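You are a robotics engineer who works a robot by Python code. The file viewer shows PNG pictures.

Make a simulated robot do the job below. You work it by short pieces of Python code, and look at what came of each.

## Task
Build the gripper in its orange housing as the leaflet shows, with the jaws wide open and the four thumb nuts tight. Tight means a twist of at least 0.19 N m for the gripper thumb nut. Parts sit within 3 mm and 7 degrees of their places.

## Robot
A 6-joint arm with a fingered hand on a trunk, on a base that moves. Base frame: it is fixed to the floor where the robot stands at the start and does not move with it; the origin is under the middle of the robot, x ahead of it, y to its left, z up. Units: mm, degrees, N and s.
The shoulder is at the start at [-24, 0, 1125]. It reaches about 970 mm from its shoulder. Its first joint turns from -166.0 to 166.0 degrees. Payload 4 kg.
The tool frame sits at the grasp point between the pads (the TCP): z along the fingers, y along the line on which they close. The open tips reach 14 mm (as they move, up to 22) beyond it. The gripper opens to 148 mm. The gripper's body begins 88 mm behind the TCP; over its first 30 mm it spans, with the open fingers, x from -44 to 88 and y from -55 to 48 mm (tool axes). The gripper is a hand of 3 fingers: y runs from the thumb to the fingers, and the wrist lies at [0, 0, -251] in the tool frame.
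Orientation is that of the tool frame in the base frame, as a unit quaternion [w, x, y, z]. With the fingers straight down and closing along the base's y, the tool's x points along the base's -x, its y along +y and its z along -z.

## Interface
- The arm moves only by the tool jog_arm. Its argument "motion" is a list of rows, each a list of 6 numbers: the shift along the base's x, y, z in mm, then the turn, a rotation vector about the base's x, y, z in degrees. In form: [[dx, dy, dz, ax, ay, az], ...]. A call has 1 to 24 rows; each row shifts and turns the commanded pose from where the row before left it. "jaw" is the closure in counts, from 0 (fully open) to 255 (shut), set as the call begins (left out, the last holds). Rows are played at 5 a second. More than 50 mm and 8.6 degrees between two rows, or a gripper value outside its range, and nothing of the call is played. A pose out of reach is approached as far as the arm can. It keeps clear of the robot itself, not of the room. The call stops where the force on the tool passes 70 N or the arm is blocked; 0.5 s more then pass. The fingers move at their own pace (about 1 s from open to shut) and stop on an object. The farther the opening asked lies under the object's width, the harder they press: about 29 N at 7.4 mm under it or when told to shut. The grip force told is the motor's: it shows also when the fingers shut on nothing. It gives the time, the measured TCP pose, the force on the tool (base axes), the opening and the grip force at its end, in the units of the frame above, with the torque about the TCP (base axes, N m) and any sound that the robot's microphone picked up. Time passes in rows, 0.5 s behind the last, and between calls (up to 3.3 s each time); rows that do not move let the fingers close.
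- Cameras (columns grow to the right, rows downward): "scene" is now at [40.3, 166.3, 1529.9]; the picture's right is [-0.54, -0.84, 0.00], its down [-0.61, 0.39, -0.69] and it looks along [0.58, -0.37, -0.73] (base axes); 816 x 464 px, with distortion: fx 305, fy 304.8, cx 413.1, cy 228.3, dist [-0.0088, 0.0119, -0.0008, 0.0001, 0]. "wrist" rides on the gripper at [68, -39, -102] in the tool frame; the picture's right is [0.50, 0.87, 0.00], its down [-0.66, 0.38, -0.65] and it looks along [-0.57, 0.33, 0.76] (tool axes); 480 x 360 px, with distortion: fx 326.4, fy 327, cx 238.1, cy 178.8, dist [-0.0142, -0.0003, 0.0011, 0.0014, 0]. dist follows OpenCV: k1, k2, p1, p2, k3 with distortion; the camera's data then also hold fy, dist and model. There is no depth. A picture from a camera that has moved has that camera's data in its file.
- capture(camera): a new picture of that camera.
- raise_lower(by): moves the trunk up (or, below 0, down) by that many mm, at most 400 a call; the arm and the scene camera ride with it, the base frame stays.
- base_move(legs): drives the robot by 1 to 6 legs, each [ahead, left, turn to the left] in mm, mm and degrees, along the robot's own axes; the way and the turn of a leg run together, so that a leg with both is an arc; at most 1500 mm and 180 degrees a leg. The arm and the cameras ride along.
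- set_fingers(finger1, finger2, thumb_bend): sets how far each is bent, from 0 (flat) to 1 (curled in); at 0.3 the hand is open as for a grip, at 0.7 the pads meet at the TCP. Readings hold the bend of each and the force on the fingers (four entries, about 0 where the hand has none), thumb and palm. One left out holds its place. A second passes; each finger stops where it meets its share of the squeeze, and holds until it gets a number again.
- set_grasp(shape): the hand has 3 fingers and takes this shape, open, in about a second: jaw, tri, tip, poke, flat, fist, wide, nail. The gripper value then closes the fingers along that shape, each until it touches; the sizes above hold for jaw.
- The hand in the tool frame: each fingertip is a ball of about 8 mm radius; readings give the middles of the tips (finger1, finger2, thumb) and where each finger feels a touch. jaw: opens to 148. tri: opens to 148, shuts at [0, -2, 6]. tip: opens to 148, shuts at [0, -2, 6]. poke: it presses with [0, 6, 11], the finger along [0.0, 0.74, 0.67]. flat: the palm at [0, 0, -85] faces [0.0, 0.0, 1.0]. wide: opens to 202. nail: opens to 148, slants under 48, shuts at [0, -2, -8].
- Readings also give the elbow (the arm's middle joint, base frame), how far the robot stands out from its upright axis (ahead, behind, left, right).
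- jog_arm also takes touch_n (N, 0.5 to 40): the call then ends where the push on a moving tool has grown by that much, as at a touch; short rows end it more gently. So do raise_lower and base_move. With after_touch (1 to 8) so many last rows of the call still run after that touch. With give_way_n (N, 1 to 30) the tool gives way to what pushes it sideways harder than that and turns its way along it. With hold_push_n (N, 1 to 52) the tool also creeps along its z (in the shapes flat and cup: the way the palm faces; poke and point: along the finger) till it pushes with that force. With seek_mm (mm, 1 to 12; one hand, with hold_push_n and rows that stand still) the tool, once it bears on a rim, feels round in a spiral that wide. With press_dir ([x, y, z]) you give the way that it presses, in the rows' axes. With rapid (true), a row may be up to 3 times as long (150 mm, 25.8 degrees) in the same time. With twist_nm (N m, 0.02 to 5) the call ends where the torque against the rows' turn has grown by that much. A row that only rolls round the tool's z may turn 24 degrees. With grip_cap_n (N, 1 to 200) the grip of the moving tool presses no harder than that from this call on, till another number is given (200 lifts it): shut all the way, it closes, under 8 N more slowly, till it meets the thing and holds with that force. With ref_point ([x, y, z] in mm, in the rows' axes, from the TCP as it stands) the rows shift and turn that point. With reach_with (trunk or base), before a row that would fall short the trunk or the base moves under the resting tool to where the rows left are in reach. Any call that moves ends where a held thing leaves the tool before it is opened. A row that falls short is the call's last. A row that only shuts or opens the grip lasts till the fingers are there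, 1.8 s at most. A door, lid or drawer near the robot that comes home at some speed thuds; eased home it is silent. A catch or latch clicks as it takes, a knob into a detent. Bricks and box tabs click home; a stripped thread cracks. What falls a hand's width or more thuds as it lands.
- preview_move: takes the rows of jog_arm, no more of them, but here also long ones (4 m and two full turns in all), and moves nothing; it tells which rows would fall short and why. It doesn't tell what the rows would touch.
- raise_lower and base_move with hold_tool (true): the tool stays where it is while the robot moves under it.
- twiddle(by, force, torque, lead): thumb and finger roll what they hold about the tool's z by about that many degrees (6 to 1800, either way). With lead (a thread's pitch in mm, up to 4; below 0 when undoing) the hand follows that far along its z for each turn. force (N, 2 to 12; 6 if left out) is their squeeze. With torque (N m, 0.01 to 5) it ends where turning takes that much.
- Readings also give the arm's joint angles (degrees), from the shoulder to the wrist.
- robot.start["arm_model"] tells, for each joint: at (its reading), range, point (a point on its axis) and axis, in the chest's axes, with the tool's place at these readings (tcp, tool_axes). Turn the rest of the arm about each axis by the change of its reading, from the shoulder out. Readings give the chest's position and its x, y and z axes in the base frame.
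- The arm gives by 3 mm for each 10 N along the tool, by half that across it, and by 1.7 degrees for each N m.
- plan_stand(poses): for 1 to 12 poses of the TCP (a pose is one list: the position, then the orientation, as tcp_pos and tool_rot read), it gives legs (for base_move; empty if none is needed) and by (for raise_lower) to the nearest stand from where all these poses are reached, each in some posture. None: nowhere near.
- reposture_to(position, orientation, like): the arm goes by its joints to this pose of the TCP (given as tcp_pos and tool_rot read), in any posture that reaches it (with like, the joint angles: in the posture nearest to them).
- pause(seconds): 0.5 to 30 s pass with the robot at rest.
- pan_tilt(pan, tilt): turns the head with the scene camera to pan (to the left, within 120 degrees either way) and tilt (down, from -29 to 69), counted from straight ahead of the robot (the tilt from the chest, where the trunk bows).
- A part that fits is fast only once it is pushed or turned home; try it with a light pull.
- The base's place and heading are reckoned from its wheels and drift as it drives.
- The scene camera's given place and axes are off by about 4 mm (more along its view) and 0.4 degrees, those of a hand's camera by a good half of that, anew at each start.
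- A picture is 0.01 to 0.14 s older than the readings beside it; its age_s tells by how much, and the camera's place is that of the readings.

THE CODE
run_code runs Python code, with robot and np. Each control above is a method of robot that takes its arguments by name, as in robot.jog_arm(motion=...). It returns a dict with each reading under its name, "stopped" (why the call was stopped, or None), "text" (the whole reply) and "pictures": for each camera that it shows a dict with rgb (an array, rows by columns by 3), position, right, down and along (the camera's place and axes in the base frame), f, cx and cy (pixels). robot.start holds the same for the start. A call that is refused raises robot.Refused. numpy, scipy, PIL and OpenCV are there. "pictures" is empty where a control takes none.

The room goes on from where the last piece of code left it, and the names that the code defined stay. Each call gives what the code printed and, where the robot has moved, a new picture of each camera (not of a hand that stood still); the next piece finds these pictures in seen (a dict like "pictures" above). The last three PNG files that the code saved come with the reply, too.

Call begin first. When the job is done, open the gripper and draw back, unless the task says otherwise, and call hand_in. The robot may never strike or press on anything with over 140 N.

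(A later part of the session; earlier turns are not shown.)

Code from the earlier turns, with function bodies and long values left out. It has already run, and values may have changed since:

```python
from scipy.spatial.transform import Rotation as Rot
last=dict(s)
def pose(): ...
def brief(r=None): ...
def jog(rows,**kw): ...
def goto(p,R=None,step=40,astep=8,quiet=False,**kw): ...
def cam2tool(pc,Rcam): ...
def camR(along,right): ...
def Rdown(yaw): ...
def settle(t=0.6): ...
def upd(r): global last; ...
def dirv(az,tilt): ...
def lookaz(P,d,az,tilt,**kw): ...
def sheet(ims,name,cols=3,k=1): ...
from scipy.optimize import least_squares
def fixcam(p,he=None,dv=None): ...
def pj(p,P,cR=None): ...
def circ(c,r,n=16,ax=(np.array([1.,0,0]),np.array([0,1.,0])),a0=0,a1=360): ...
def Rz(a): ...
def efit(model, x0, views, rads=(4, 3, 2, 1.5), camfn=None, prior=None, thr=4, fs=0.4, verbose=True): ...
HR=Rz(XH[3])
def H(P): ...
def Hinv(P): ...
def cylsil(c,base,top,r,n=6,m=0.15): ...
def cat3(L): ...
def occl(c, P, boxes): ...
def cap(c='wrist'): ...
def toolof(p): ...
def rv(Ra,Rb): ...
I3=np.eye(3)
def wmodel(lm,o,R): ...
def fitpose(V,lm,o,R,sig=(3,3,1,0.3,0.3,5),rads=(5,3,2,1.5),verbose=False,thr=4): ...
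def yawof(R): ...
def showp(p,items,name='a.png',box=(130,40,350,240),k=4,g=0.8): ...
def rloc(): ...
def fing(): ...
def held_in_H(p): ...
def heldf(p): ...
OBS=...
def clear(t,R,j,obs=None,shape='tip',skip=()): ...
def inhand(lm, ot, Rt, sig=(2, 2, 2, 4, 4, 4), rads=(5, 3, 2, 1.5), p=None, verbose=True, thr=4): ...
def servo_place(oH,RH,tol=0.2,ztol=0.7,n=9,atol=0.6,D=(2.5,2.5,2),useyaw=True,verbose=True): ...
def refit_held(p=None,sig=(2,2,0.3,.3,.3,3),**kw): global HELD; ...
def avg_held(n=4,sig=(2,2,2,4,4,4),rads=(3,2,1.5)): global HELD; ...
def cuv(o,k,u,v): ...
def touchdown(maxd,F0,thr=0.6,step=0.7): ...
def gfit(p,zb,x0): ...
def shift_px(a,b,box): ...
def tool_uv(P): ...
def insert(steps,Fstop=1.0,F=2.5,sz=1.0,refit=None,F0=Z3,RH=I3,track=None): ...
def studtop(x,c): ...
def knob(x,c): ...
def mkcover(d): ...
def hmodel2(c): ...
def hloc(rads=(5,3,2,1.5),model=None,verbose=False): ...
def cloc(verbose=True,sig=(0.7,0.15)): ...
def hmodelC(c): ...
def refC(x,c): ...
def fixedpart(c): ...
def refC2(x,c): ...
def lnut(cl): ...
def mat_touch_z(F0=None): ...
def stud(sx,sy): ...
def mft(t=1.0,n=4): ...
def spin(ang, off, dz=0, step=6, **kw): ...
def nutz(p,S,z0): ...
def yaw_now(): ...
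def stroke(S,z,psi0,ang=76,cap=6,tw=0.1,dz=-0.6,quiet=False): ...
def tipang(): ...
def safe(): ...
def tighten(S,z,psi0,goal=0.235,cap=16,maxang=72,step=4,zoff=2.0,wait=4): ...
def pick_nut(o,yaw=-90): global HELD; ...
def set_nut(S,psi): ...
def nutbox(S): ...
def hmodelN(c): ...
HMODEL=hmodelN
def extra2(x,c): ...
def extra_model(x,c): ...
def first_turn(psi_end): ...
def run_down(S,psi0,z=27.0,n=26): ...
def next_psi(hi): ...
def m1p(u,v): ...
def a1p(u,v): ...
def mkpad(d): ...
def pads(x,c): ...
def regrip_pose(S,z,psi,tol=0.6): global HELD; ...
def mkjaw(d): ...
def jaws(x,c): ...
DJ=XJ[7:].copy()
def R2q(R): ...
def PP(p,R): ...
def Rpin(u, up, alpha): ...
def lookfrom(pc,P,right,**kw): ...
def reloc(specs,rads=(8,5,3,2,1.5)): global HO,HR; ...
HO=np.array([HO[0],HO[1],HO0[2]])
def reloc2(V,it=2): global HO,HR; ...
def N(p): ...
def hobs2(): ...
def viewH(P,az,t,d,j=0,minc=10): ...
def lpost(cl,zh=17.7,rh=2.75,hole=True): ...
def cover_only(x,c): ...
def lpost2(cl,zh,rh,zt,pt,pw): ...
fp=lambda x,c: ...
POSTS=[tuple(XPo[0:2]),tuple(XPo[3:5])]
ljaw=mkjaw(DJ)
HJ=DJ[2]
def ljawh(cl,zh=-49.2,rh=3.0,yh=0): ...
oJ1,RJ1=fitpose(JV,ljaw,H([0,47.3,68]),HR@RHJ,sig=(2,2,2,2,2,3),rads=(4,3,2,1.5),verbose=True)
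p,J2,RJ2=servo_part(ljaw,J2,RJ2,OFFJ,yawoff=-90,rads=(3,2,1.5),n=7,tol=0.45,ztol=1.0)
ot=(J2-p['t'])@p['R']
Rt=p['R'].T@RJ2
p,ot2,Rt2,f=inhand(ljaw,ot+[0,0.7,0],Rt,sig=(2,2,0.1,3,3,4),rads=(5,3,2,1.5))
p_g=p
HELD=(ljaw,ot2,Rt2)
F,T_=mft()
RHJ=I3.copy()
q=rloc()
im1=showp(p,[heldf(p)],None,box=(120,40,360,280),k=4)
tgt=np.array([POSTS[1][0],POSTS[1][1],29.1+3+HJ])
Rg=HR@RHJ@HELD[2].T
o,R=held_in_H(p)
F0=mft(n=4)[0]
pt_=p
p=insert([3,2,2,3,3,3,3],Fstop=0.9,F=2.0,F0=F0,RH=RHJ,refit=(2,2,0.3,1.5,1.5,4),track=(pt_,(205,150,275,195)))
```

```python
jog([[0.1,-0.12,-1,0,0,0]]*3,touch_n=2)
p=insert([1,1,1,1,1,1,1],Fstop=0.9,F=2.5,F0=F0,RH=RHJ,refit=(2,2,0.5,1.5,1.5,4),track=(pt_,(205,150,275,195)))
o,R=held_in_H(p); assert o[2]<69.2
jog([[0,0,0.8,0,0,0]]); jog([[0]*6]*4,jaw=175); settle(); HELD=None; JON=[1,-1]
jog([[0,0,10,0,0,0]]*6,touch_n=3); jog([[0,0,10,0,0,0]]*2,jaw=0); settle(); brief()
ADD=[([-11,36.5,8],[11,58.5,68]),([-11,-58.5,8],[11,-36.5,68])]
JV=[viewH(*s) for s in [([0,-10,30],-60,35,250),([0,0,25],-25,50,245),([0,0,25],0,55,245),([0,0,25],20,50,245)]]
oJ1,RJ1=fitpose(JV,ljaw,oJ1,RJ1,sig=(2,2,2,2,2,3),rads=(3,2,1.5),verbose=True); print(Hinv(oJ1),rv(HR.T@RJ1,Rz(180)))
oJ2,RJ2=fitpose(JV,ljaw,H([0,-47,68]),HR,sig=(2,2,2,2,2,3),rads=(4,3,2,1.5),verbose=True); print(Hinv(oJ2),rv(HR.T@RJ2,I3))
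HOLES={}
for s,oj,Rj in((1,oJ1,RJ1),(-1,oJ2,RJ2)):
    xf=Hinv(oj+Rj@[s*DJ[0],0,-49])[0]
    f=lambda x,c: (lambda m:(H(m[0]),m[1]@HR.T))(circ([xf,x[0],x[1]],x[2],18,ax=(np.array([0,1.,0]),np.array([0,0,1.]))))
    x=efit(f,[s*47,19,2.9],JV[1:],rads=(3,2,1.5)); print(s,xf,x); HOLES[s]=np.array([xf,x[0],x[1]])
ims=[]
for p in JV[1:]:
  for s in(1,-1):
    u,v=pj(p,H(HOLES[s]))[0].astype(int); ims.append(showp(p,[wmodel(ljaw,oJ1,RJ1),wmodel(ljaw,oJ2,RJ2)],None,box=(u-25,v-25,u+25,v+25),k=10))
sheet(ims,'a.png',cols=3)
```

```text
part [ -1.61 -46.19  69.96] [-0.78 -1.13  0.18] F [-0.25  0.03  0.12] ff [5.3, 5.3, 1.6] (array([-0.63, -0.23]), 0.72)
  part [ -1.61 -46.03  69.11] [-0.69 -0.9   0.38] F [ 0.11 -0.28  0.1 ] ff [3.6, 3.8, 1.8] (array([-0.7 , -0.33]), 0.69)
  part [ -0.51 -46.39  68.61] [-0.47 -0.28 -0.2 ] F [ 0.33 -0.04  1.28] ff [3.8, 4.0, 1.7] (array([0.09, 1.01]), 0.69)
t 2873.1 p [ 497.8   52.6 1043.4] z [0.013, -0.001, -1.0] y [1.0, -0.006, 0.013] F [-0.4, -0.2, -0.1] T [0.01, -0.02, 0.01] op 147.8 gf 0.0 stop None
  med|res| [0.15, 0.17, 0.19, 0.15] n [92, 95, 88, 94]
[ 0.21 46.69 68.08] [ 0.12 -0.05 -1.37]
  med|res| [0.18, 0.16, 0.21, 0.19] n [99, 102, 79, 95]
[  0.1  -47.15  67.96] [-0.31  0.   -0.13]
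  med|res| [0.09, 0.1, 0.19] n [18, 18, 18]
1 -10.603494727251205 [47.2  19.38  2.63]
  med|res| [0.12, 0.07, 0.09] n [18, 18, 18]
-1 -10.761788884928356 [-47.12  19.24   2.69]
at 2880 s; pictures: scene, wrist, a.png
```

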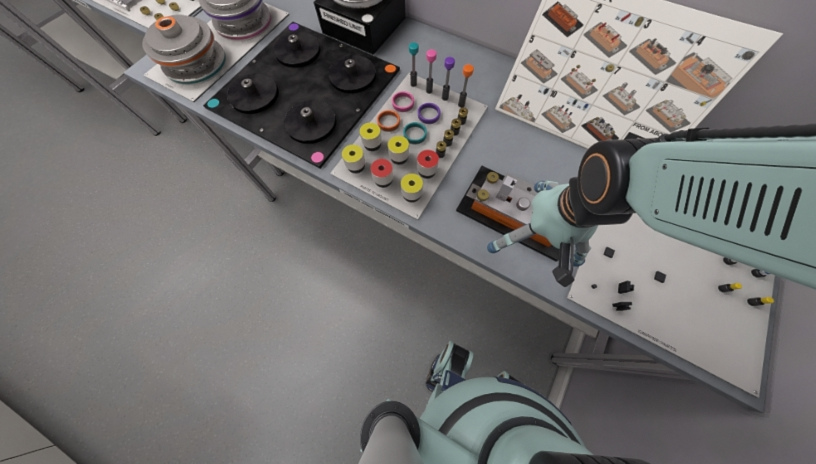

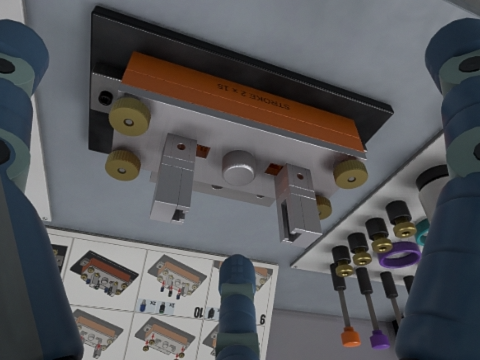

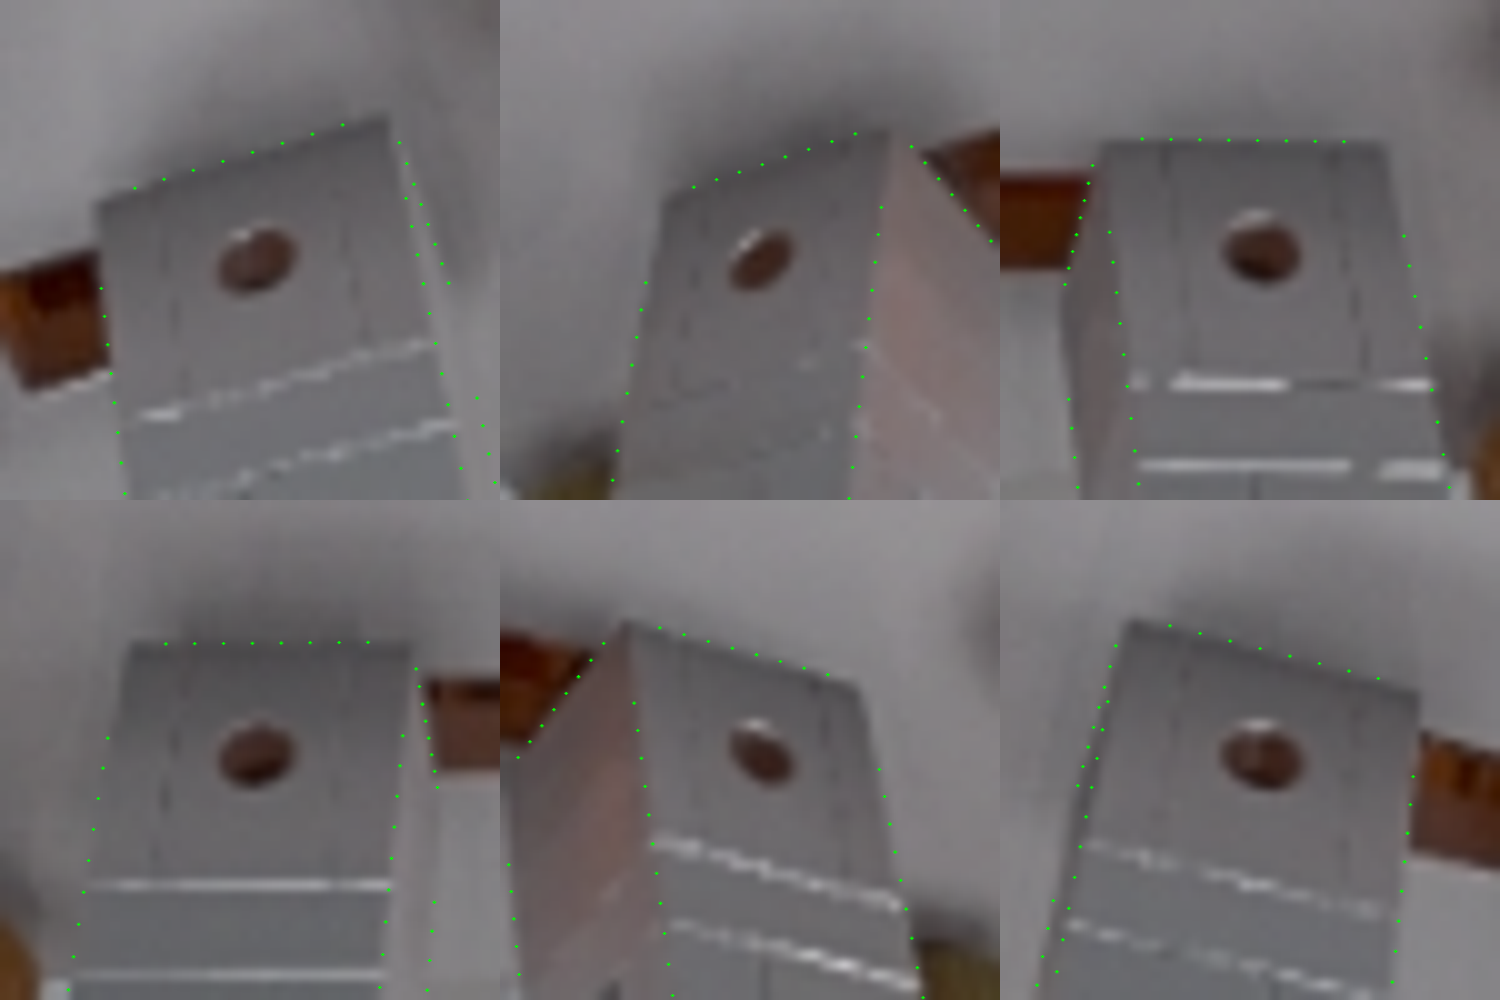

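```python
p0,_=pose(); goto([p0[0],p0[1],1050],None,quiet=True); goto([500,-150,1030],Rdown(-75),quiet=True); settle()
def sf(**kw):
    r=upd(robot.set_fingers(**kw)); return r
ims=[]
for kw in [dict(finger1=0.6,finger2=0.5,thumb_bend=0.6),dict(finger1=0.65,thumb_bend=0.65),dict(finger1=0.67,thumb_bend=0.67),dict(finger1=0.6,thumb_bend=0.6,finger2=0.15),dict(finger2=0.0),dict(finger2=0.5)]:
    sf(**kw); settle(0.8); print(kw,last['bend'],last['fingertips'],last['finger forces'],last['opening']); ims.append(cap())
sheet(ims,'a.png',cols=3)
```

```text
{'finger1': 0.6, 'finger2': 0.5, 'thumb_bend': 0.6} [0.42, 0.38, 0.6] [[49.4, 28.1, 13.0], [-57.8, 33.0, 10.2], [0.7, -51.3, 13.8]] [0.0, 0.0, 0.0, 0.0, 0.1, 0.0] 78.8
{'finger1': 0.65, 'thumb_bend': 0.65} [0.58, 0.42, 0.66] [[24.4, 14.2, 10.6], [-51.4, 28.5, 10.4], [-0.4, -23.4, 9.9]] [0.0, 0.0, 0.0, 0.0, 0.0, 0.1] 29.2
{'finger1': 0.67, 'thumb_bend': 0.67} [0.67, 0.43, 0.67] [[11.4, 7.2, 6.0], [-49.2, 28.4, 10.0], [-0.6, -14.3, 5.5]] [0.1, 0.1, 0.0, 0.1, 0.0, 0.0] 9.1
{'finger1': 0.6, 'thumb_bend': 0.6, 'finger2': 0.15} [0.61, 0.29, 0.6] [[21.1, 12.0, 5.6], [-72.2, 42.5, 4.1], [-0.4, -27.4, 5.9]] [0.0, 0.1, 0.0, 0.0, 0.1, 0.0] 29.2
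{'finger2': 0.0} [0.6, 0.06, 0.6] [[23.0, 13.9, 6.1], [-94.3, 53.7, -10.5], [-0.4, -27.4, 5.9]] [0.0, 0.1, 0.0, 0.0, 0.0, 0.1] 31.0
{'finger2': 0.5} [0.6, 0.27, 0.6] [[23.0, 13.9, 6.1], [-74.7, 43.0, 3.2], [-0.4, -27.4, 5.9]] [0.0, 0.1, 0.0, 0.0, 0.0, 0.1] 31.1
at 2896 s; pictures: scene, wrist, a.png
```

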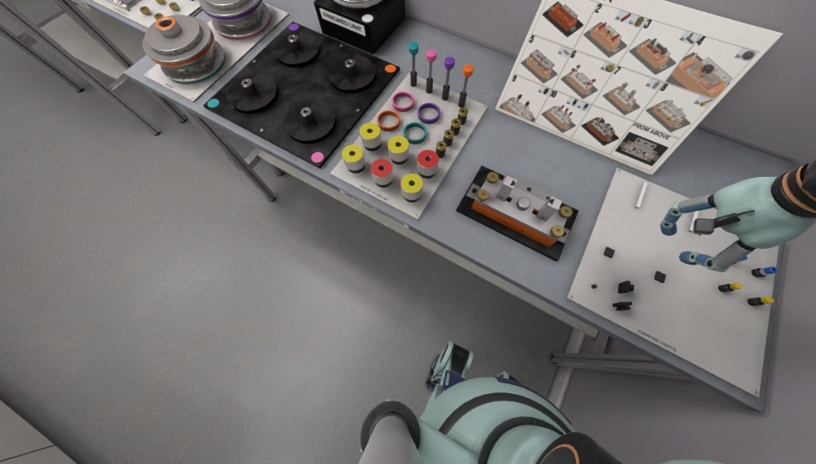

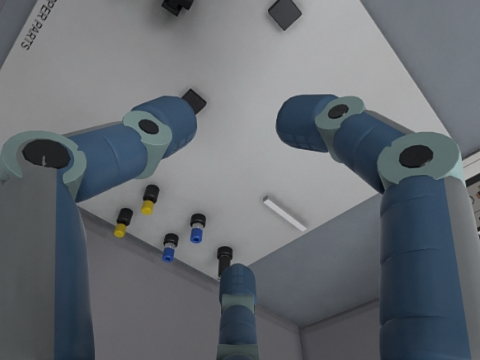

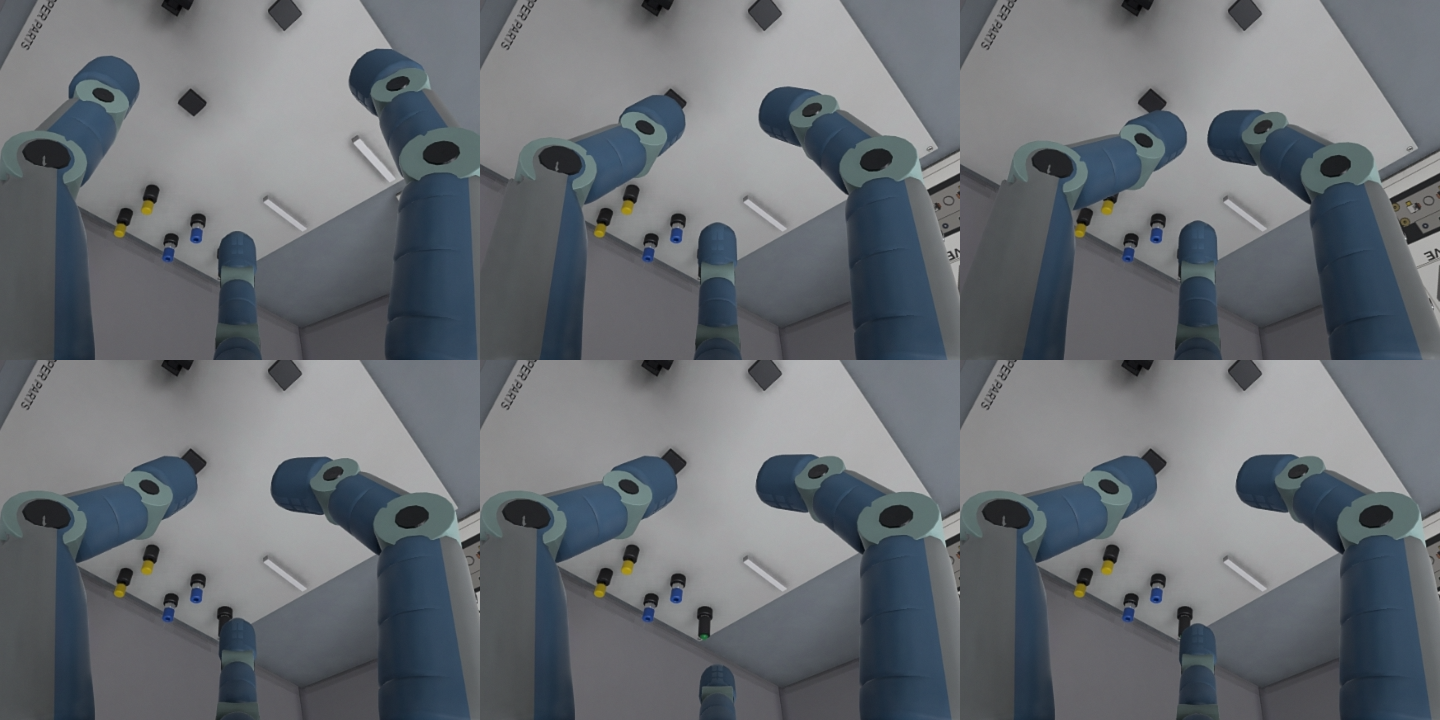

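```python
def ft(): print('  ',last['bend'],last['fingertips'],[last['finger forces'][i] for i in(0,1,4)])
for i in range(3): settle(1.5); ft()
jog([[0]*6]*6,jaw=150,grip_cap_n=4); settle(2); ft()
for b in (0.6,0.63,0.65,0.66,0.68,0.70,0.72,0.74):
    sf(finger1=b,thumb_bend=b); settle(2); print(b,end=''); ft()
settle(4); ft()
```

```text
[0.6, 0.39, 0.6] [[23.0, 13.9, 6.1], [-55.7, 31.5, 10.0], [-0.4, -27.4, 5.9]] [0.0, 0.1, 0.1]
   [0.6, 0.42, 0.6] [[23.0, 13.9, 6.1], [-50.8, 29.7, 9.9], [-0.4, -27.4, 5.9]] [0.0, 0.1, 0.0]
   [0.6, 0.43, 0.6] [[23.0, 13.9, 6.1], [-50.0, 29.5, 10.2], [-0.4, -27.4, 5.9]] [0.0, 0.0, 0.0]
   [0.53, 0.53, 0.54] [[33.0, 19.3, 5.9], [-34.4, 19.8, 6.0], [-0.3, -38.2, 6.4]] [0.0, 0.0, 0.0]
0.6   [0.6, 0.53, 0.59] [[24.0, 12.9, 6.3], [-34.4, 19.8, 6.0], [0.5, -27.4, 6.1]] [0.0, 0.1, 0.0]
0.63   [0.63, 0.53, 0.64] [[17.4, 9.8, 5.4], [-34.4, 19.8, 6.0], [-0.5, -21.3, 5.7]] [0.0, 0.1, 0.0]
0.65   [0.65, 0.53, 0.64] [[15.1, 8.4, 5.3], [-34.4, 19.8, 6.0], [-0.5, -17.2, 5.4]] [0.0, 0.0, 0.0]
0.66   [0.66, 0.53, 0.65] [[14.0, 7.3, 6.0], [-34.4, 19.8, 6.0], [-0.6, -16.2, 6.0]] [0.0, 0.0, 0.0]
0.68   [0.68, 0.53, 0.67] [[9.7, 5.9, 6.2], [-34.4, 19.8, 6.0], [-0.4, -11.3, 6.2]] [0.0, 0.1, 0.0]
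0.7   [0.69, 0.53, 0.69] [[8.0, 4.6, 6.0], [-34.4, 19.8, 6.0], [-0.1, -8.3, 5.6]] [0.0, 0.0, 0.0]
0.72   [0.7, 0.53, 0.7] [[5.6, 5.6, 4.7], [-34.4, 19.8, 6.0], [0.7, -6.2, 4.9]] [0.0, 0.1, 0.0]
0.74   [0.7, 0.53, 0.72] [[6.3, 5.7, 4.7], [-34.4, 19.8, 6.0], [-0.9, -5.2, 4.1]] [0.1, 0.0, 0.0]
   [0.7, 0.53, 0.72] [[6.3, 5.7, 4.7], [-34.4, 19.8, 6.0], [-0.9, -5.2, 4.1]] [0.0, 0.0, 0.0]
at 2932 s; pictures: scene, wrist
```

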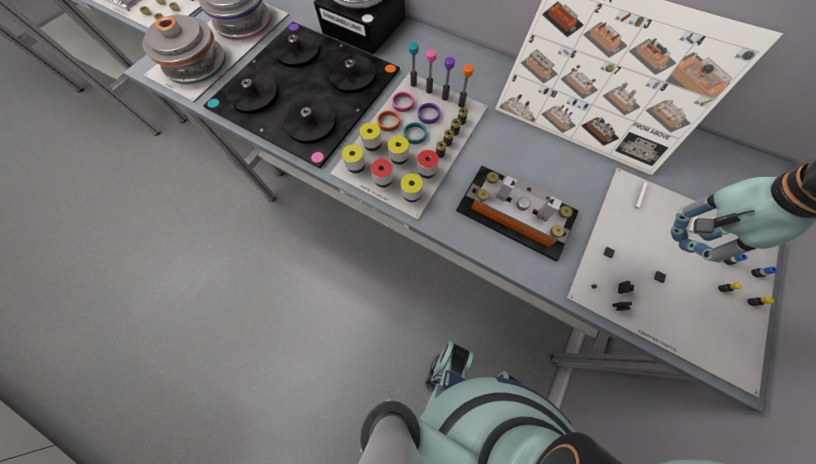

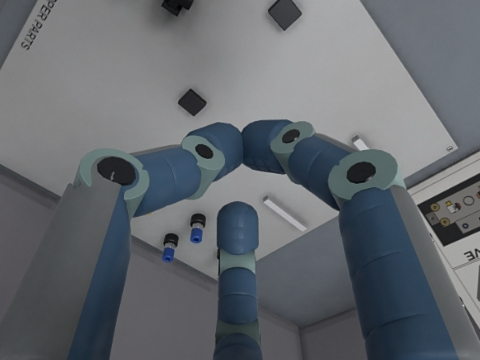

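```python
sf(finger1=0.6,thumb_bend=0.6); jog([[0]*6]*3,jaw=150); settle()
AM=robot.start['arm_model']
def FK(q):
    Rr=np.eye(3); t=np.zeros(3); pts=[]
    for i in range(7):
        ax=np.array(AM['axis'][i]); pt=np.array(AM['point'][i]); pts.append(Rr@pt+t)
        if not ax.any(): continue
        Ri=Rot.from_rotvec(ax/np.linalg.norm(ax)*np.radians(q[i]-AM['at'][i])).as_matrix()
        t=Rr@(pt-Ri@pt)+t; Rr=Rr@Ri
    C=np.array(last['chest axes']).T; c0=np.array(last['chest position'])
    return c0+C@(Rr@np.array(AM['tcp'])+t), C@Rr@np.array(AM['tool_axes']).T, np.array(pts)@C.T+c0
def IK(p,R,q0=None):
    q0=np.array(last['joint angles'] if q0 is None else q0,float); idx=[0,1,3,4,5,6]
    def res(x):
        q=np.zeros(7); q[idx]=x; a,b,_=FK(q); return np.r_[a-p,5*rv(b,R)]
    s=least_squares(res,q0[idx]); q=np.zeros(7); q[idx]=s.x; return q,float(np.abs(s.fun).max())
def IKpath(P,q0=None,n=12):
    # follow straight moves through the poses P from the present one
    q=np.array(last['joint angles'] if q0 is None else q0,float); p0,R0=FK(q)[:2]; out=[]
    for p,R in P:
        for f in np.linspace(0,1,n+1)[1:]:
            q,e=IK(p0+(np.array(p)-p0)*f,Rot.from_rotvec(np.radians(rv(R,R0))*f).as_matrix()@R0,q)
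        p0,R0=np.array(p,float),R; out.append((q.round(0).tolist(),round(e,1)))
    return out
print(FK(last['joint angles'])[0],pose()[0],rv(FK(last['joint angles'])[1],pose()[1]))
AL=40; EE=np.array([np.cos(np.radians(-30)),np.sin(np.radians(-30)),0])
Y1=N([560.1,-346.5,891.7]); Y2=N([559.9,-401.4,891.7])
Rpk=Rpin([0,0,-1],[-.707,.707,0],AL); Rin=Rpin(HR[:,0],[0,0,1],AL)
for o in IKpath([(Y1+[0,0,60],Rpk),(Y1,Rpk),(Y2,Rpk),([520,-150,1020],Rdown(-140)),([450,50,1020],Rdown(-205)),(H([-60,-47,60]),Rin),(H([-45,-47,22]),Rin),(H([-25,-47,22]),Rin),(H([-45,47,22]),Rin),(H([-25,47,22]),Rin)]): print(o)
```

```text
[ 504.41 -150.89 1029.17] [ 504.  -150.3 1028.8] [ 0.04 -0.04  0.07]
([23.0, 21.0, 0.0, 127.0, -136.0, 17.0, 96.0], 0.0)
([23.0, 30.0, 0.0, 126.0, -149.0, 24.0, 111.0], 0.0)
([30.0, 32.0, 0.0, 122.0, -159.0, 20.0, 115.0], 0.0)
([10.0, 11.0, 0.0, 112.0, 2.0, 49.0, 39.0], 0.0)
([-21.0, 5.0, 0.0, 122.0, -4.0, 46.0, 138.0], 0.0)
([-39.0, 13.0, 0.0, 158.0, -137.0, 51.0, 293.0], 0.0)
([-36.0, 23.0, 0.0, 156.0, -143.0, 57.0, 299.0], 0.0)
([-33.0, 23.0, 0.0, 153.0, -145.0, 54.0, 297.0], 0.0)
([-51.0, 26.0, 0.0, 145.0, -123.0, 52.0, 291.0], 0.0)
([-48.0, 26.0, 0.0, 143.0, -125.0, 51.0, 289.0], 0.0)
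at 2934 s; pictures: scene, wrist
```

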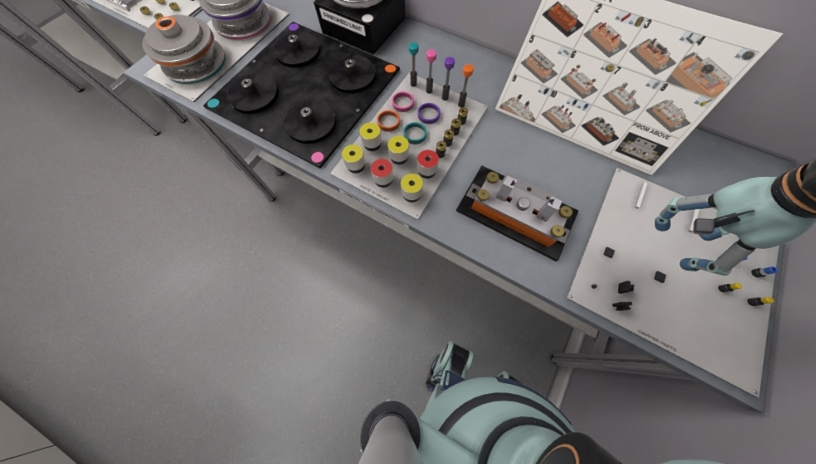

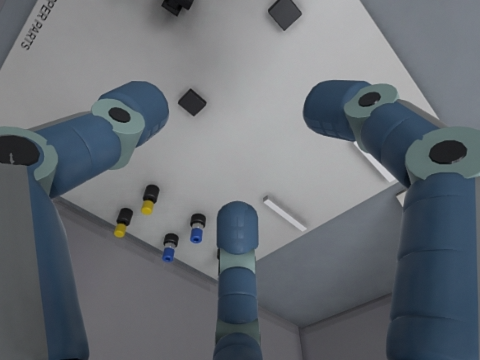

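```python
goto([560,0,1060],Rdown(-90),quiet=True,jaw=0); settle()
OBSH={k:(Hinv([o[1],o[2],880])[:2],o) for k,o in OBS.items()}
JH={1:(Hinv(oJ1),HR.T@RJ1),-1:(Hinv(oJ2),HR.T@RJ2)}
r=upd(robot.base_move(legs=[[-160,60,0]])); print(r['robot x, y, heading'] if 'robot x, y, heading' in r else r['text']); settle(1.5); brief()
def hmodelJ(c):
    P,T_,M=hmodelN(c); Q=Hinv(P); cl=Hinv(c); M=M&occl(cl,Q,ADD); L=[(P,T_,M)]
    for s in JON:
        Pj,Tj,Mj=wmodel(ljaw,H(JH[s][0]),HR@JH[s][1])(c); L.append((Pj,Tj,Mj&occl(cl,Hinv(Pj),[ADD[0 if s<0 else 1]]+ADD[2:])))
    return cat3(L)
HMODEL=hmodelJ
V=[]
for P,az,t,d in [([0,0,10],-90,25,300),([0,0,10],-140,25,300),([0,0,10],-40,30,290),([0,0,20],0,45,260)]:
    a,r_=dirv(az,t); pt,R=cam2tool(H(P)-a*d,camR(a,r_)); assert clear(pt,R,0,hobs2())[0]>15
    goto(pt,R,quiet=True); settle(); V.append(rloc())
O,Rr=HO.copy(),HR.copy()
def lmH(cl):
    P,T_,M=HMODEL(H(cl)); return Hinv(P),T_@HR,M
o,R=fitpose(V,lmH,O,Rr,sig=(5,5,.05,.02,.02,2),rads=(8,5,3,2),verbose=True); print(o-O,yawof(R)); HO=np.array([o[0],o[1],O[2]]); HR=Rz(yawof(R))
reloc2(V)
sheet([showp(p,[HMODEL],None,box=(0,0,480,360),k=2) for p in V],'a.png',cols=2)
```

```text
[-49.0, -22.6, -0.2]
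t 2939.6 p [ 400.4   57.7 1062.1] z [0.0, 0.003, -1.0] y [1.0, -0.001, -0.0] F [-0.4, 0.1, -0.1] T [0.0, 0.02, 0.04] op 147.8 gf 0.0 stop None
  med|res| [0.19, 1.29, 0.51, 0.31] n [613, 646, 664, 665]
[ 3.21 -1.96 -0.3 ] -0.2823215324146289
[[-0.   -0.1  -0.71 -0.07 -0.15 -0.02]
 [ 1.29 -1.09 -0.15 -0.12  0.04  0.03]
 [-0.29  0.03 -1.23 -0.02  0.08 -0.11]
 [ 0.16  0.15 -0.08 -0.09 -0.21 -0.03]]
[[-0.29  0.15 -0.71 -0.07 -0.15  0.01]
 [ 1.   -0.83 -0.15 -0.12  0.04  0.06]
 [-0.58  0.28 -1.23 -0.02  0.08 -0.08]
 [-0.13  0.4  -0.08 -0.09 -0.21  0.  ]]
[ 1.93 -1.34  0.  ] -0.31800210809135726
at 2950 s; pictures: scene, wrist, a.png
```

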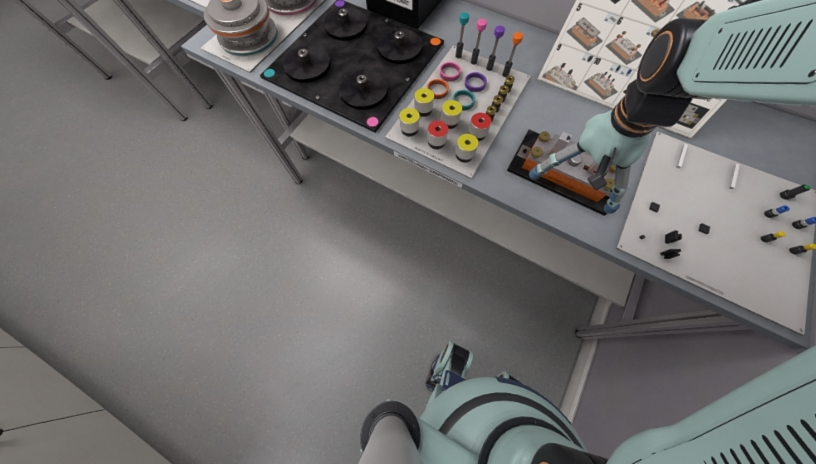

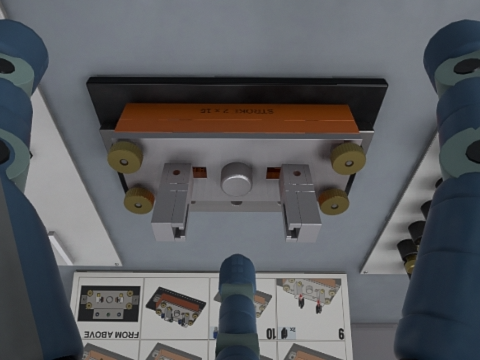

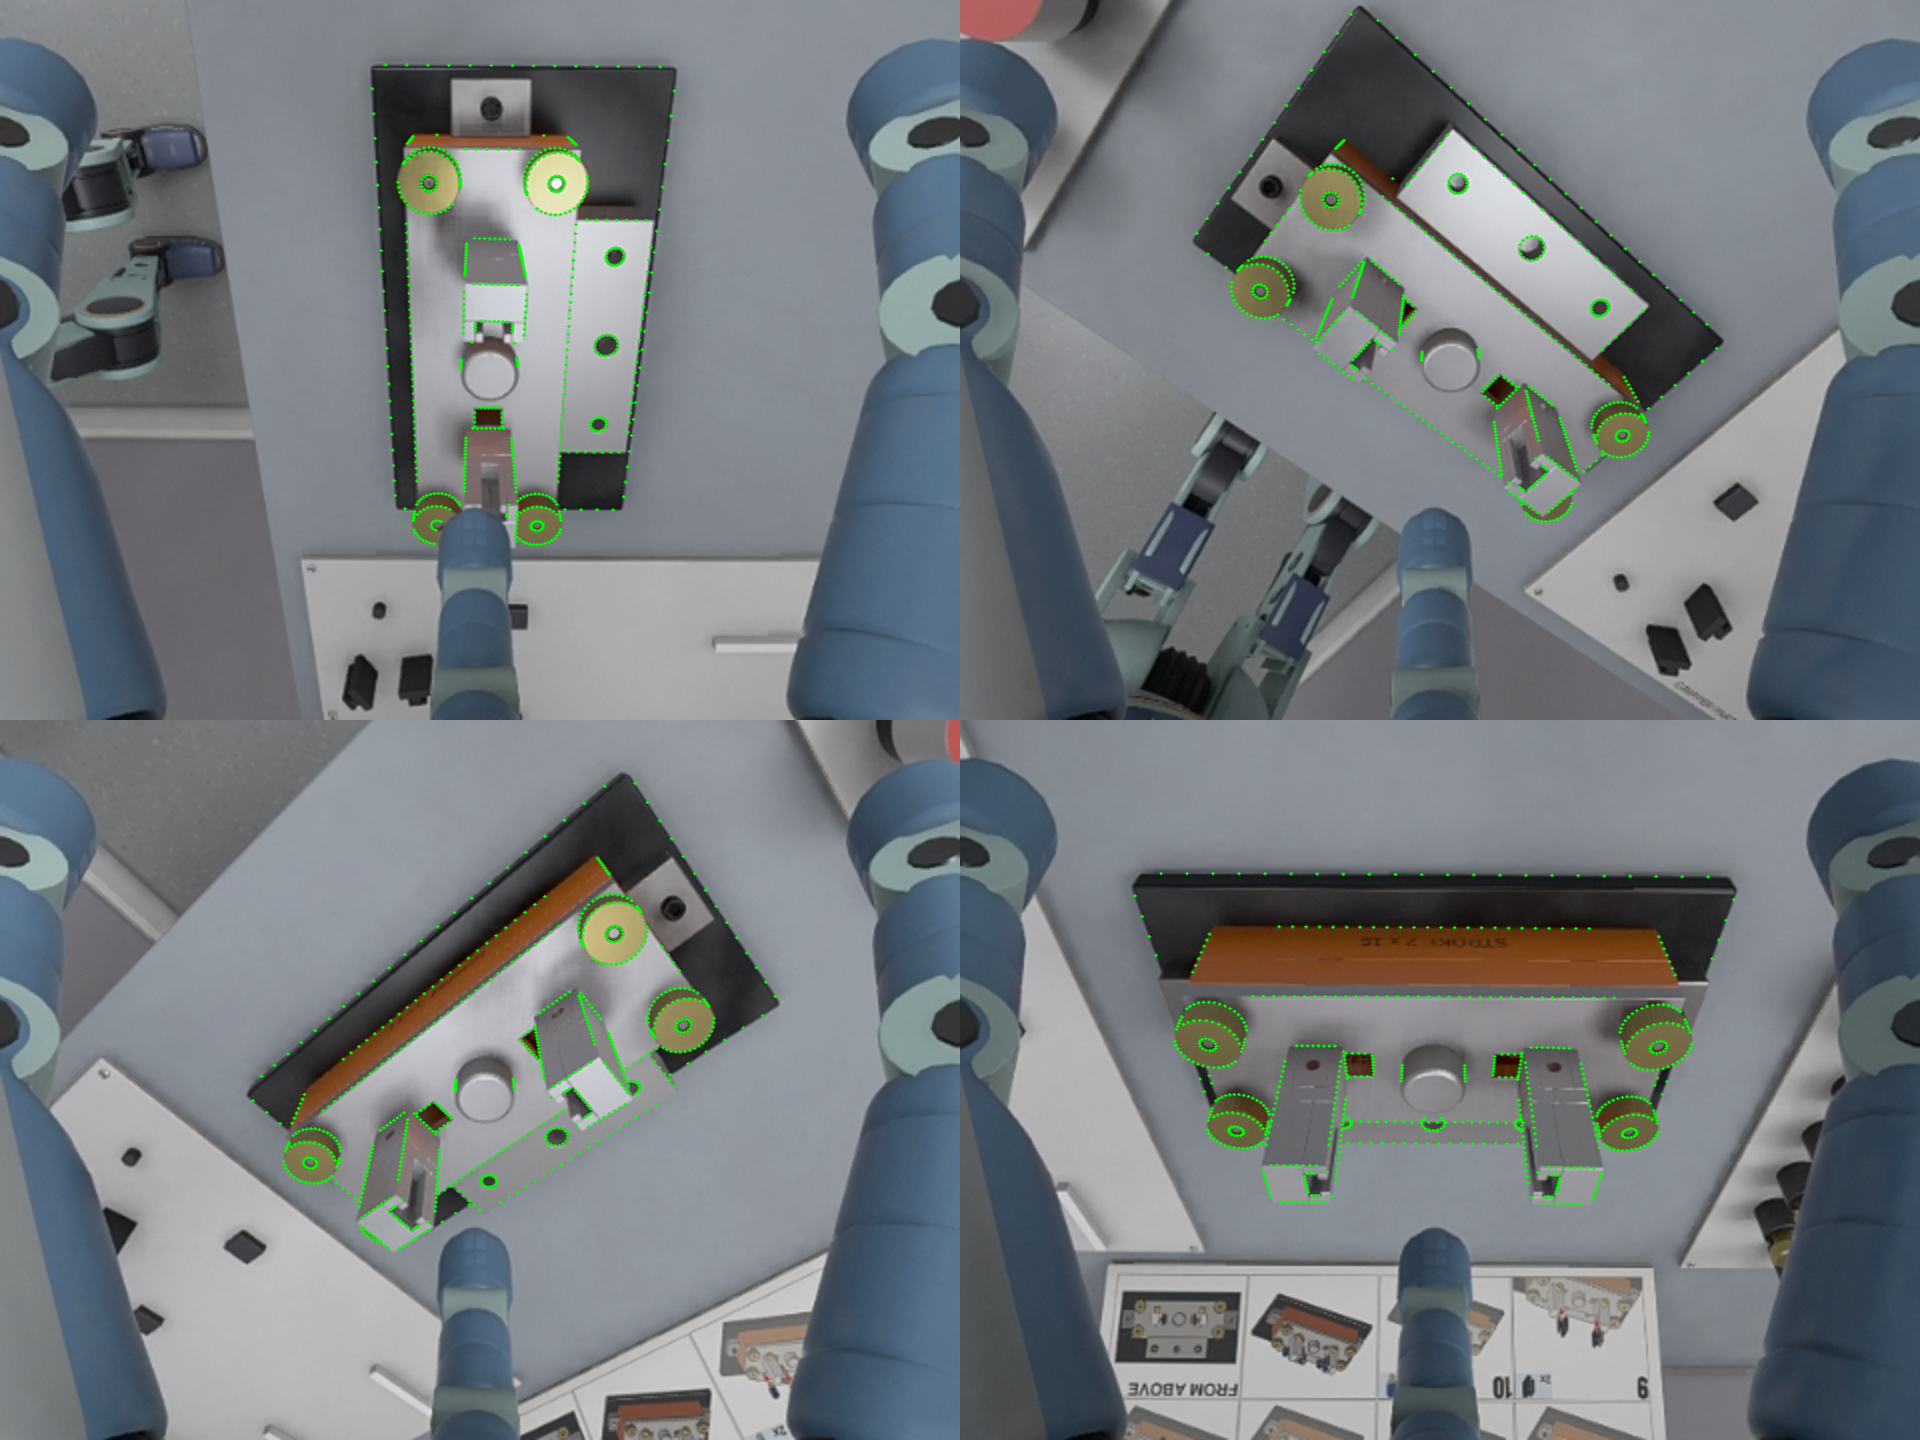

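```python
def syncOBS():
    for k,(xy,o) in OBSH.items():
        if k in OBS: q=H([*xy,0]); OBS[k]=(o[0],float(q[0]),float(q[1]),*o[3:])
syncOBS()
Y1=N([560.1,-346.5,891.7]); Y2=N([559.9,-401.4,891.7]); print(Y1,Y2)
def Rpick(h): return Rpin([0,0,-1],[-np.cos(np.radians(h)),-np.sin(np.radians(h)),0],AL)
Rin=Rpin(HR[:,0],[0,0,1],AL)
for h in (-60,-70,-80):
    q,e=IK(Y1+[0,0,100],Rpick(h),[20,30,0,100,90,-35,-130]); print(h,q.round(),e)
    for o in IKpath([(Y1,Rpick(h)),(Y2,Rpick(h)),(Y2+[0,0,100],Rpick(h)),([470,-150,1010],Rpick(h)),(H([-70,-47,100]),Rin),(H([-45,-47,22]),Rin),(H([-25,-47,22]),Rin),(H([-45,47,22]),Rin),(H([-25,47,22]),Rin)],q): print('   ',o)
```

```text
[ 560.52 -348.04  891.7 ] [ 560.13 -402.94  891.7 ]
-60 [  19.   37.    0.   83.  129.  -30. -158.] 2.8421709430404007e-13
    ([19.0, 47.0, 0.0, 84.0, 113.0, -25.0, -140.0], 0.0)
    ([24.0, 50.0, 0.0, 78.0, 119.0, -23.0, -150.0], 0.0)
    ([24.0, 40.0, 0.0, 78.0, 135.0, -29.0, -168.0], 0.0)
    ([-1.0, 20.0, 0.0, 111.0, 115.0, -39.0, -127.0], 0.0)
    ([-13.0, 11.0, 0.0, 139.0, 24.0, -29.0, 106.0], 0.0)
    ([-12.0, 26.0, 0.0, 134.0, 16.0, -39.0, 114.0], 0.0)
    ([-11.0, 28.0, 0.0, 131.0, 16.0, -36.0, 113.0], 0.0)
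    ([-26.0, 29.0, 0.0, 129.0, 37.0, -38.0, 104.0], 0.0)
    ([-25.0, 30.0, 0.0, 125.0, 37.0, -36.0, 103.0], 0.0)
-70 [  17.   40.    0.   78.  131.  -40. -152.] 2.2737367544323206e-13
    ([17.0, 49.0, 0.0, 78.0, 121.0, -34.0, -139.0], 0.0)
    ([22.0, 52.0, 0.0, 73.0, 124.0, -32.0, -147.0], 0.0)
    ([22.0, 43.0, 0.0, 72.0, 135.0, -38.0, -160.0], 0.0)
    ([-3.0, 23.0, 0.0, 106.0, 122.0, -47.0, -124.0], 0.0)
    ([-13.0, 11.0, 0.0, 139.0, 24.0, -29.0, 106.0], 0.0)
    ([-12.0, 26.0, 0.0, 134.0, 16.0, -39.0, 114.0], 0.0)
    ([-11.0, 28.0, 0.0, 131.0, 16.0, -36.0, 113.0], 0.0)
    ([-26.0, 29.0, 0.0, 129.0, 37.0, -38.0, 104.0], 0.0)
    ([-25.0, 30.0, 0.0, 125.0, 37.0, -36.0, 103.0], 0.0)
-80 [  16.   44.    0.   70.  134.  -50. -147.] 8.219158158164648e-12
    ([15.0, 53.0, 0.0, 71.0, 127.0, -44.0, -137.0], 0.0)
    ([20.0, 55.0, 0.0, 65.0, 129.0, -42.0, -144.0], 0.0)
    ([21.0, 47.0, 0.0, 65.0, 136.0, -48.0, -154.0], 0.0)
    ([-3.0, 27.0, 0.0, 100.0, 128.0, -54.0, -122.0], 0.0)
    ([-13.0, 11.0, 0.0, 139.0, 24.0, -29.0, 106.0], 0.0)
    ([-12.0, 26.0, 0.0, 134.0, 16.0, -39.0, 114.0], 0.0)
    ([-11.0, 28.0, 0.0, 131.0, 16.0, -36.0, 113.0], 0.0)
    ([-26.0, 29.0, 0.0, 129.0, 37.0, -38.0, 104.0], 0.0)
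    ([-25.0, 30.0, 0.0, 125.0, 37.0, -36.0, 103.0], 0.0)
at 2950 s; pictures: none, as the robot has not moved
```

```python
p0,_=pose(); goto([p0[0]-10,p0[1],1060],None,quiet=True); goto([480,-150,1040],Rdown(-90),quiet=True,jaw=60)
PM=(Y1+Y2)/2-[0,0,10]
YV=[]
for az,t,d in [(-70,50,215),(-20,50,200),(-50,25,205)]:
    p=lookaz(PM,d,az,t,zmin=915); p['t'],p['R']=toolof(p); YV.append(p)
def lhead(cl,r=5.75,h=11,ch=0.9):
    a=np.degrees(np.arctan2(cl[1],cl[0]))
    L=cylsil(cl,[0,0,-h],[0,0,0],r,6,0.2)+[circ([0,0,-h],r,10,a0=a-70,a1=a+70),circ([0,0,0],r-ch,10,a0=a+120,a1=a+240)]
    return cat3(L)
def lhold(cl,r=7.75,zt=-18.5,zb=-34.2):
    a=np.degrees(np.arctan2(cl[1],cl[0]))
    return cat3(cylsil(cl,[0,0,zb],[0,0,zt],r,7,0.15)+[circ([0,0,zb],r,12,a0=a-70,a1=a+70)])
ims=[]
for p in YV:
    u,v=pj(p,PM)[0].astype(int); ims.append(showp(p,[wmodel(lambda cl:cat3([lhead(cl),lhold(cl)]),y,I3) for y in(Y1,Y2)],None,box=(u-70,v-70,u+70,v+70),k=5))
sheet(ims,'a.png',cols=3)
```

```text
Traceback (most recent call last):
  File "code170", line 6, in <module>
    p=lookaz(PM,d,az,t,zmin=915); p['t'],p['R']=toolof(p); YV.append(p)
  File "code16", line 6, in lookaz
    a,r=dirv(az,tilt); return look(P,d,a,r,**kw)
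                              ~~~~^^^^^^^^^^^^^^
  File "code23", line 8, in look
    assert pts[:,2].min()>kw.pop('zmin',925),('low',pts)
           ^^^^^^^^^^^^^^^^^^^^^^^^^^^^^^^^^
AssertionError: ('low', array([[ 494.  , -294.02,  909.14],
       [ 565.29, -379.93,  925.27],
       [ 455.21, -398.64,  910.92],
       [ 402.62, -319.21, 1014.78],
       [ 467.1 , -342.53, 1168.71]]))
at 2955 s; pictures: scene, wrist
```

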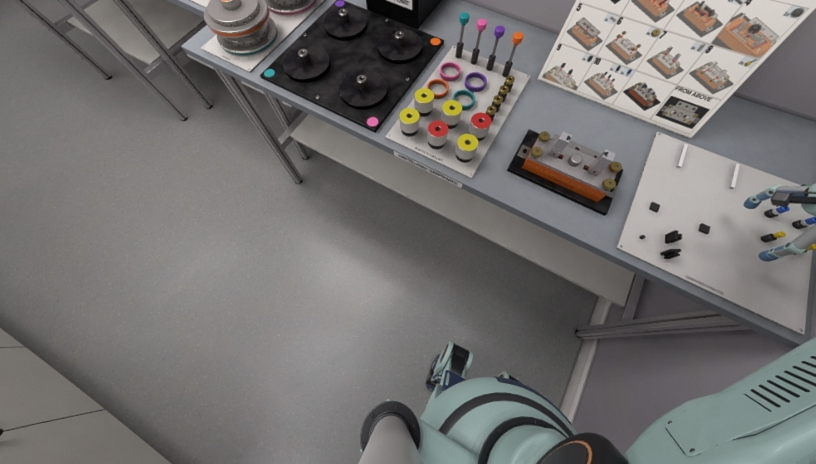

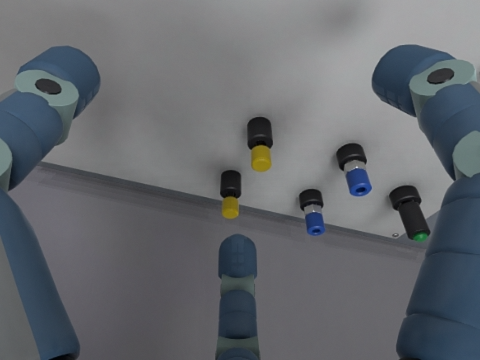

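```python
for az,t,d in [(-25,48,220),(-60,33,215)]:
    p=lookaz(PM+[0,12,0],d,az,t,zmin=912); p['t'],p['R']=toolof(p); YV.append(p)
def lhead(cl,r=5.75,h=11,ch=0.9):
    a=np.degrees(np.arctan2(cl[1],cl[0]))
    L=cylsil(cl,[0,0,-h],[0,0,0],r,6,0.2)+[circ([0,0,-h],r,10,a0=a-70,a1=a+70),circ([0,0,0],r-ch,10,a0=a+120,a1=a+240)]
    return cat3(L)
def lhold(cl,r=7.75,zt=-18.5,zb=-34.2):
    a=np.degrees(np.arctan2(cl[1],cl[0]))
    return cat3(cylsil(cl,[0,0,zb],[0,0,zt],r,7,0.15)+[circ([0,0,zb],r,12,a0=a-70,a1=a+70)])
ims=[]
for p in YV:
    u,v=pj(p,PM)[0].astype(int); ims.append(showp(p,[wmodel(lambda cl:cat3([lhead(cl),lhold(cl)]),y,I3) for y in(Y1,Y2)],None,box=(u-60,v-70,u+60,v+60),k=5))
sheet(ims,'a.png',cols=3)
```

```text
at 2960 s; pictures: scene, wrist, a.png
```

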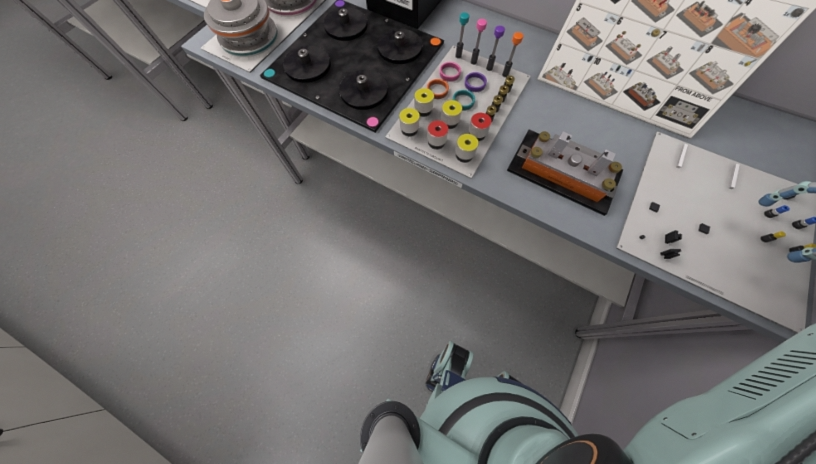

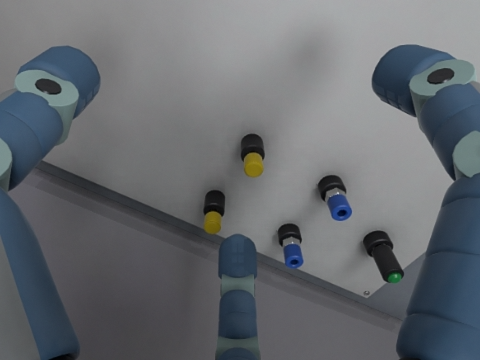

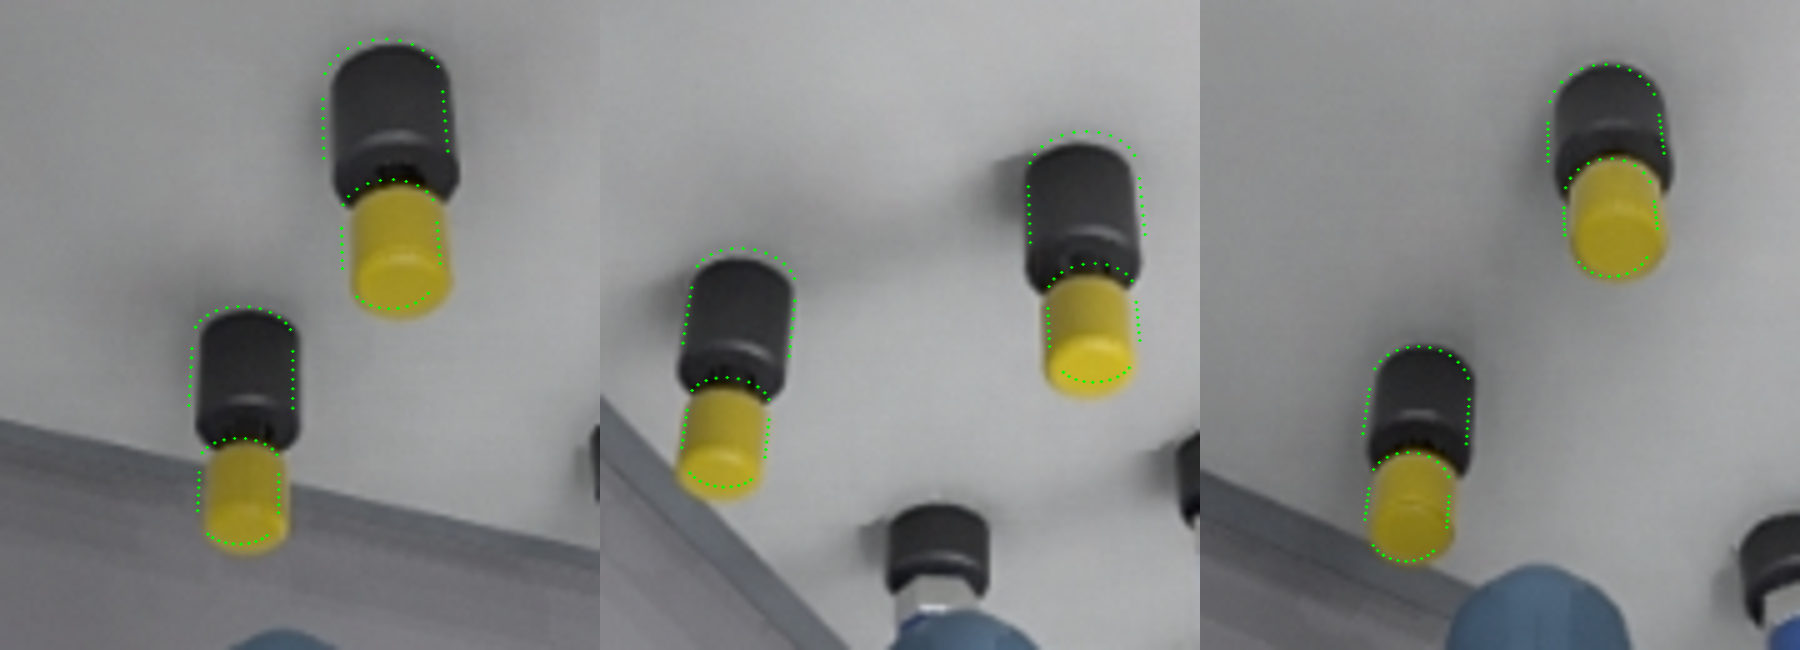

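```python
def fpins(x,c):
    L=[]
    for i in(0,1):
        L.append(wmodel(lambda cl:lhead(cl,x[8],x[9]),np.array([x[4*i]+x[4*i+2],x[4*i+1]+x[4*i+3],x[10]]),I3)(c))
        L.append(wmodel(lambda cl:lhold(cl,x[11],15.5,0),np.array([x[4*i],x[4*i+1],857.5]),I3)(c))
    return cat3(L)
x0=np.r_[Y1[:2],0,0,Y2[:2],0,0,5.75,11,891.7,7.75,np.zeros(9)]
x=efit(fpins,x0,YV,rads=(4,3,2,1.5),camfn=lambda x,i,p: fixcam(p,dv=np.r_[x[12+3*i:15+3*i],0,0,0]),prior=lambda x:0.3*x[12:]/0.6); print(x)
XY=x; Y1=np.array([x[0]+x[2],x[1]+x[3],x[10]]); Y2=np.array([x[4]+x[6],x[5]+x[7],x[10]])
Rpk=Rpick(-70)
p0,_=pose(); goto([p0[0]-30,p0[1]+60,1040],None,quiet=True,jaw=150); goto([470,-150,1080],Rdown(-90),quiet=True)
q,e=IK(np.array([480,-200,1050]),Rpk,[-3,23,0,106,122,-47,-124]); print(q)
r=upd(robot.reposture_to(position=[480,-200,1050],orientation=R2q(Rpk),like=[float(v) for v in q])); print(r['text'])
```

```text
med|res| [0.08, 0.1, 0.11] n [116, 116, 116]
[ 561.76 -348.45    0.1    -0.27  561.35 -403.31    0.14   -0.27    5.83   11.68  892.36    7.76   -0.07   -0.18   -0.22   -0.3     0.96   -0.17    0.37
   -0.78    0.41]
[   3.2    21.01    0.    101.75  125.85  -46.17 -135.46]
time: 2965.6
tcp_pos: [479.5, -199.3, 1049.4]
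tool_rot: [0.322, 0.72, 0.603, -0.118]
contact_force: [-0.7, 0.3, 0.4]
ft_torque: [-0.03, -0.03, -0.03]
opening: 61.4
grip_force: 0.0
shape: tip
bend: [0.54, 0.54, 0.53]
finger forces: [0.1, 0.0, 0.0, 0.0, 0.0, 0.0]
fingertips: [[32.5, 19.1, 6.1], [-33.1, 19.2, 5.8], [-0.3, -37.2, 4.5]]
joint angles: [3.1, 21.1, 0.0, 101.8, 125.6, -46.3, -135.1]
elbow: [135.3, -32.2, 1434.9]
trunk travel left (down, up): [-276.0, 41.0]
robot x, y, heading: [-49.5, -22.5, -0.2]
stands out: [579.0, 277.0, 382.0, 260.0]
chest position: [-105.0, -19.9, 1129.9]
chest axes: [[0.9913, -0.003, -0.1314], [0.003, 1.0, 0.0001], [0.1314, -0.0005, 0.9913]]
head pan, tilt: [29.9, 68.8]
at 2966 s; pictures: scene, wrist
```

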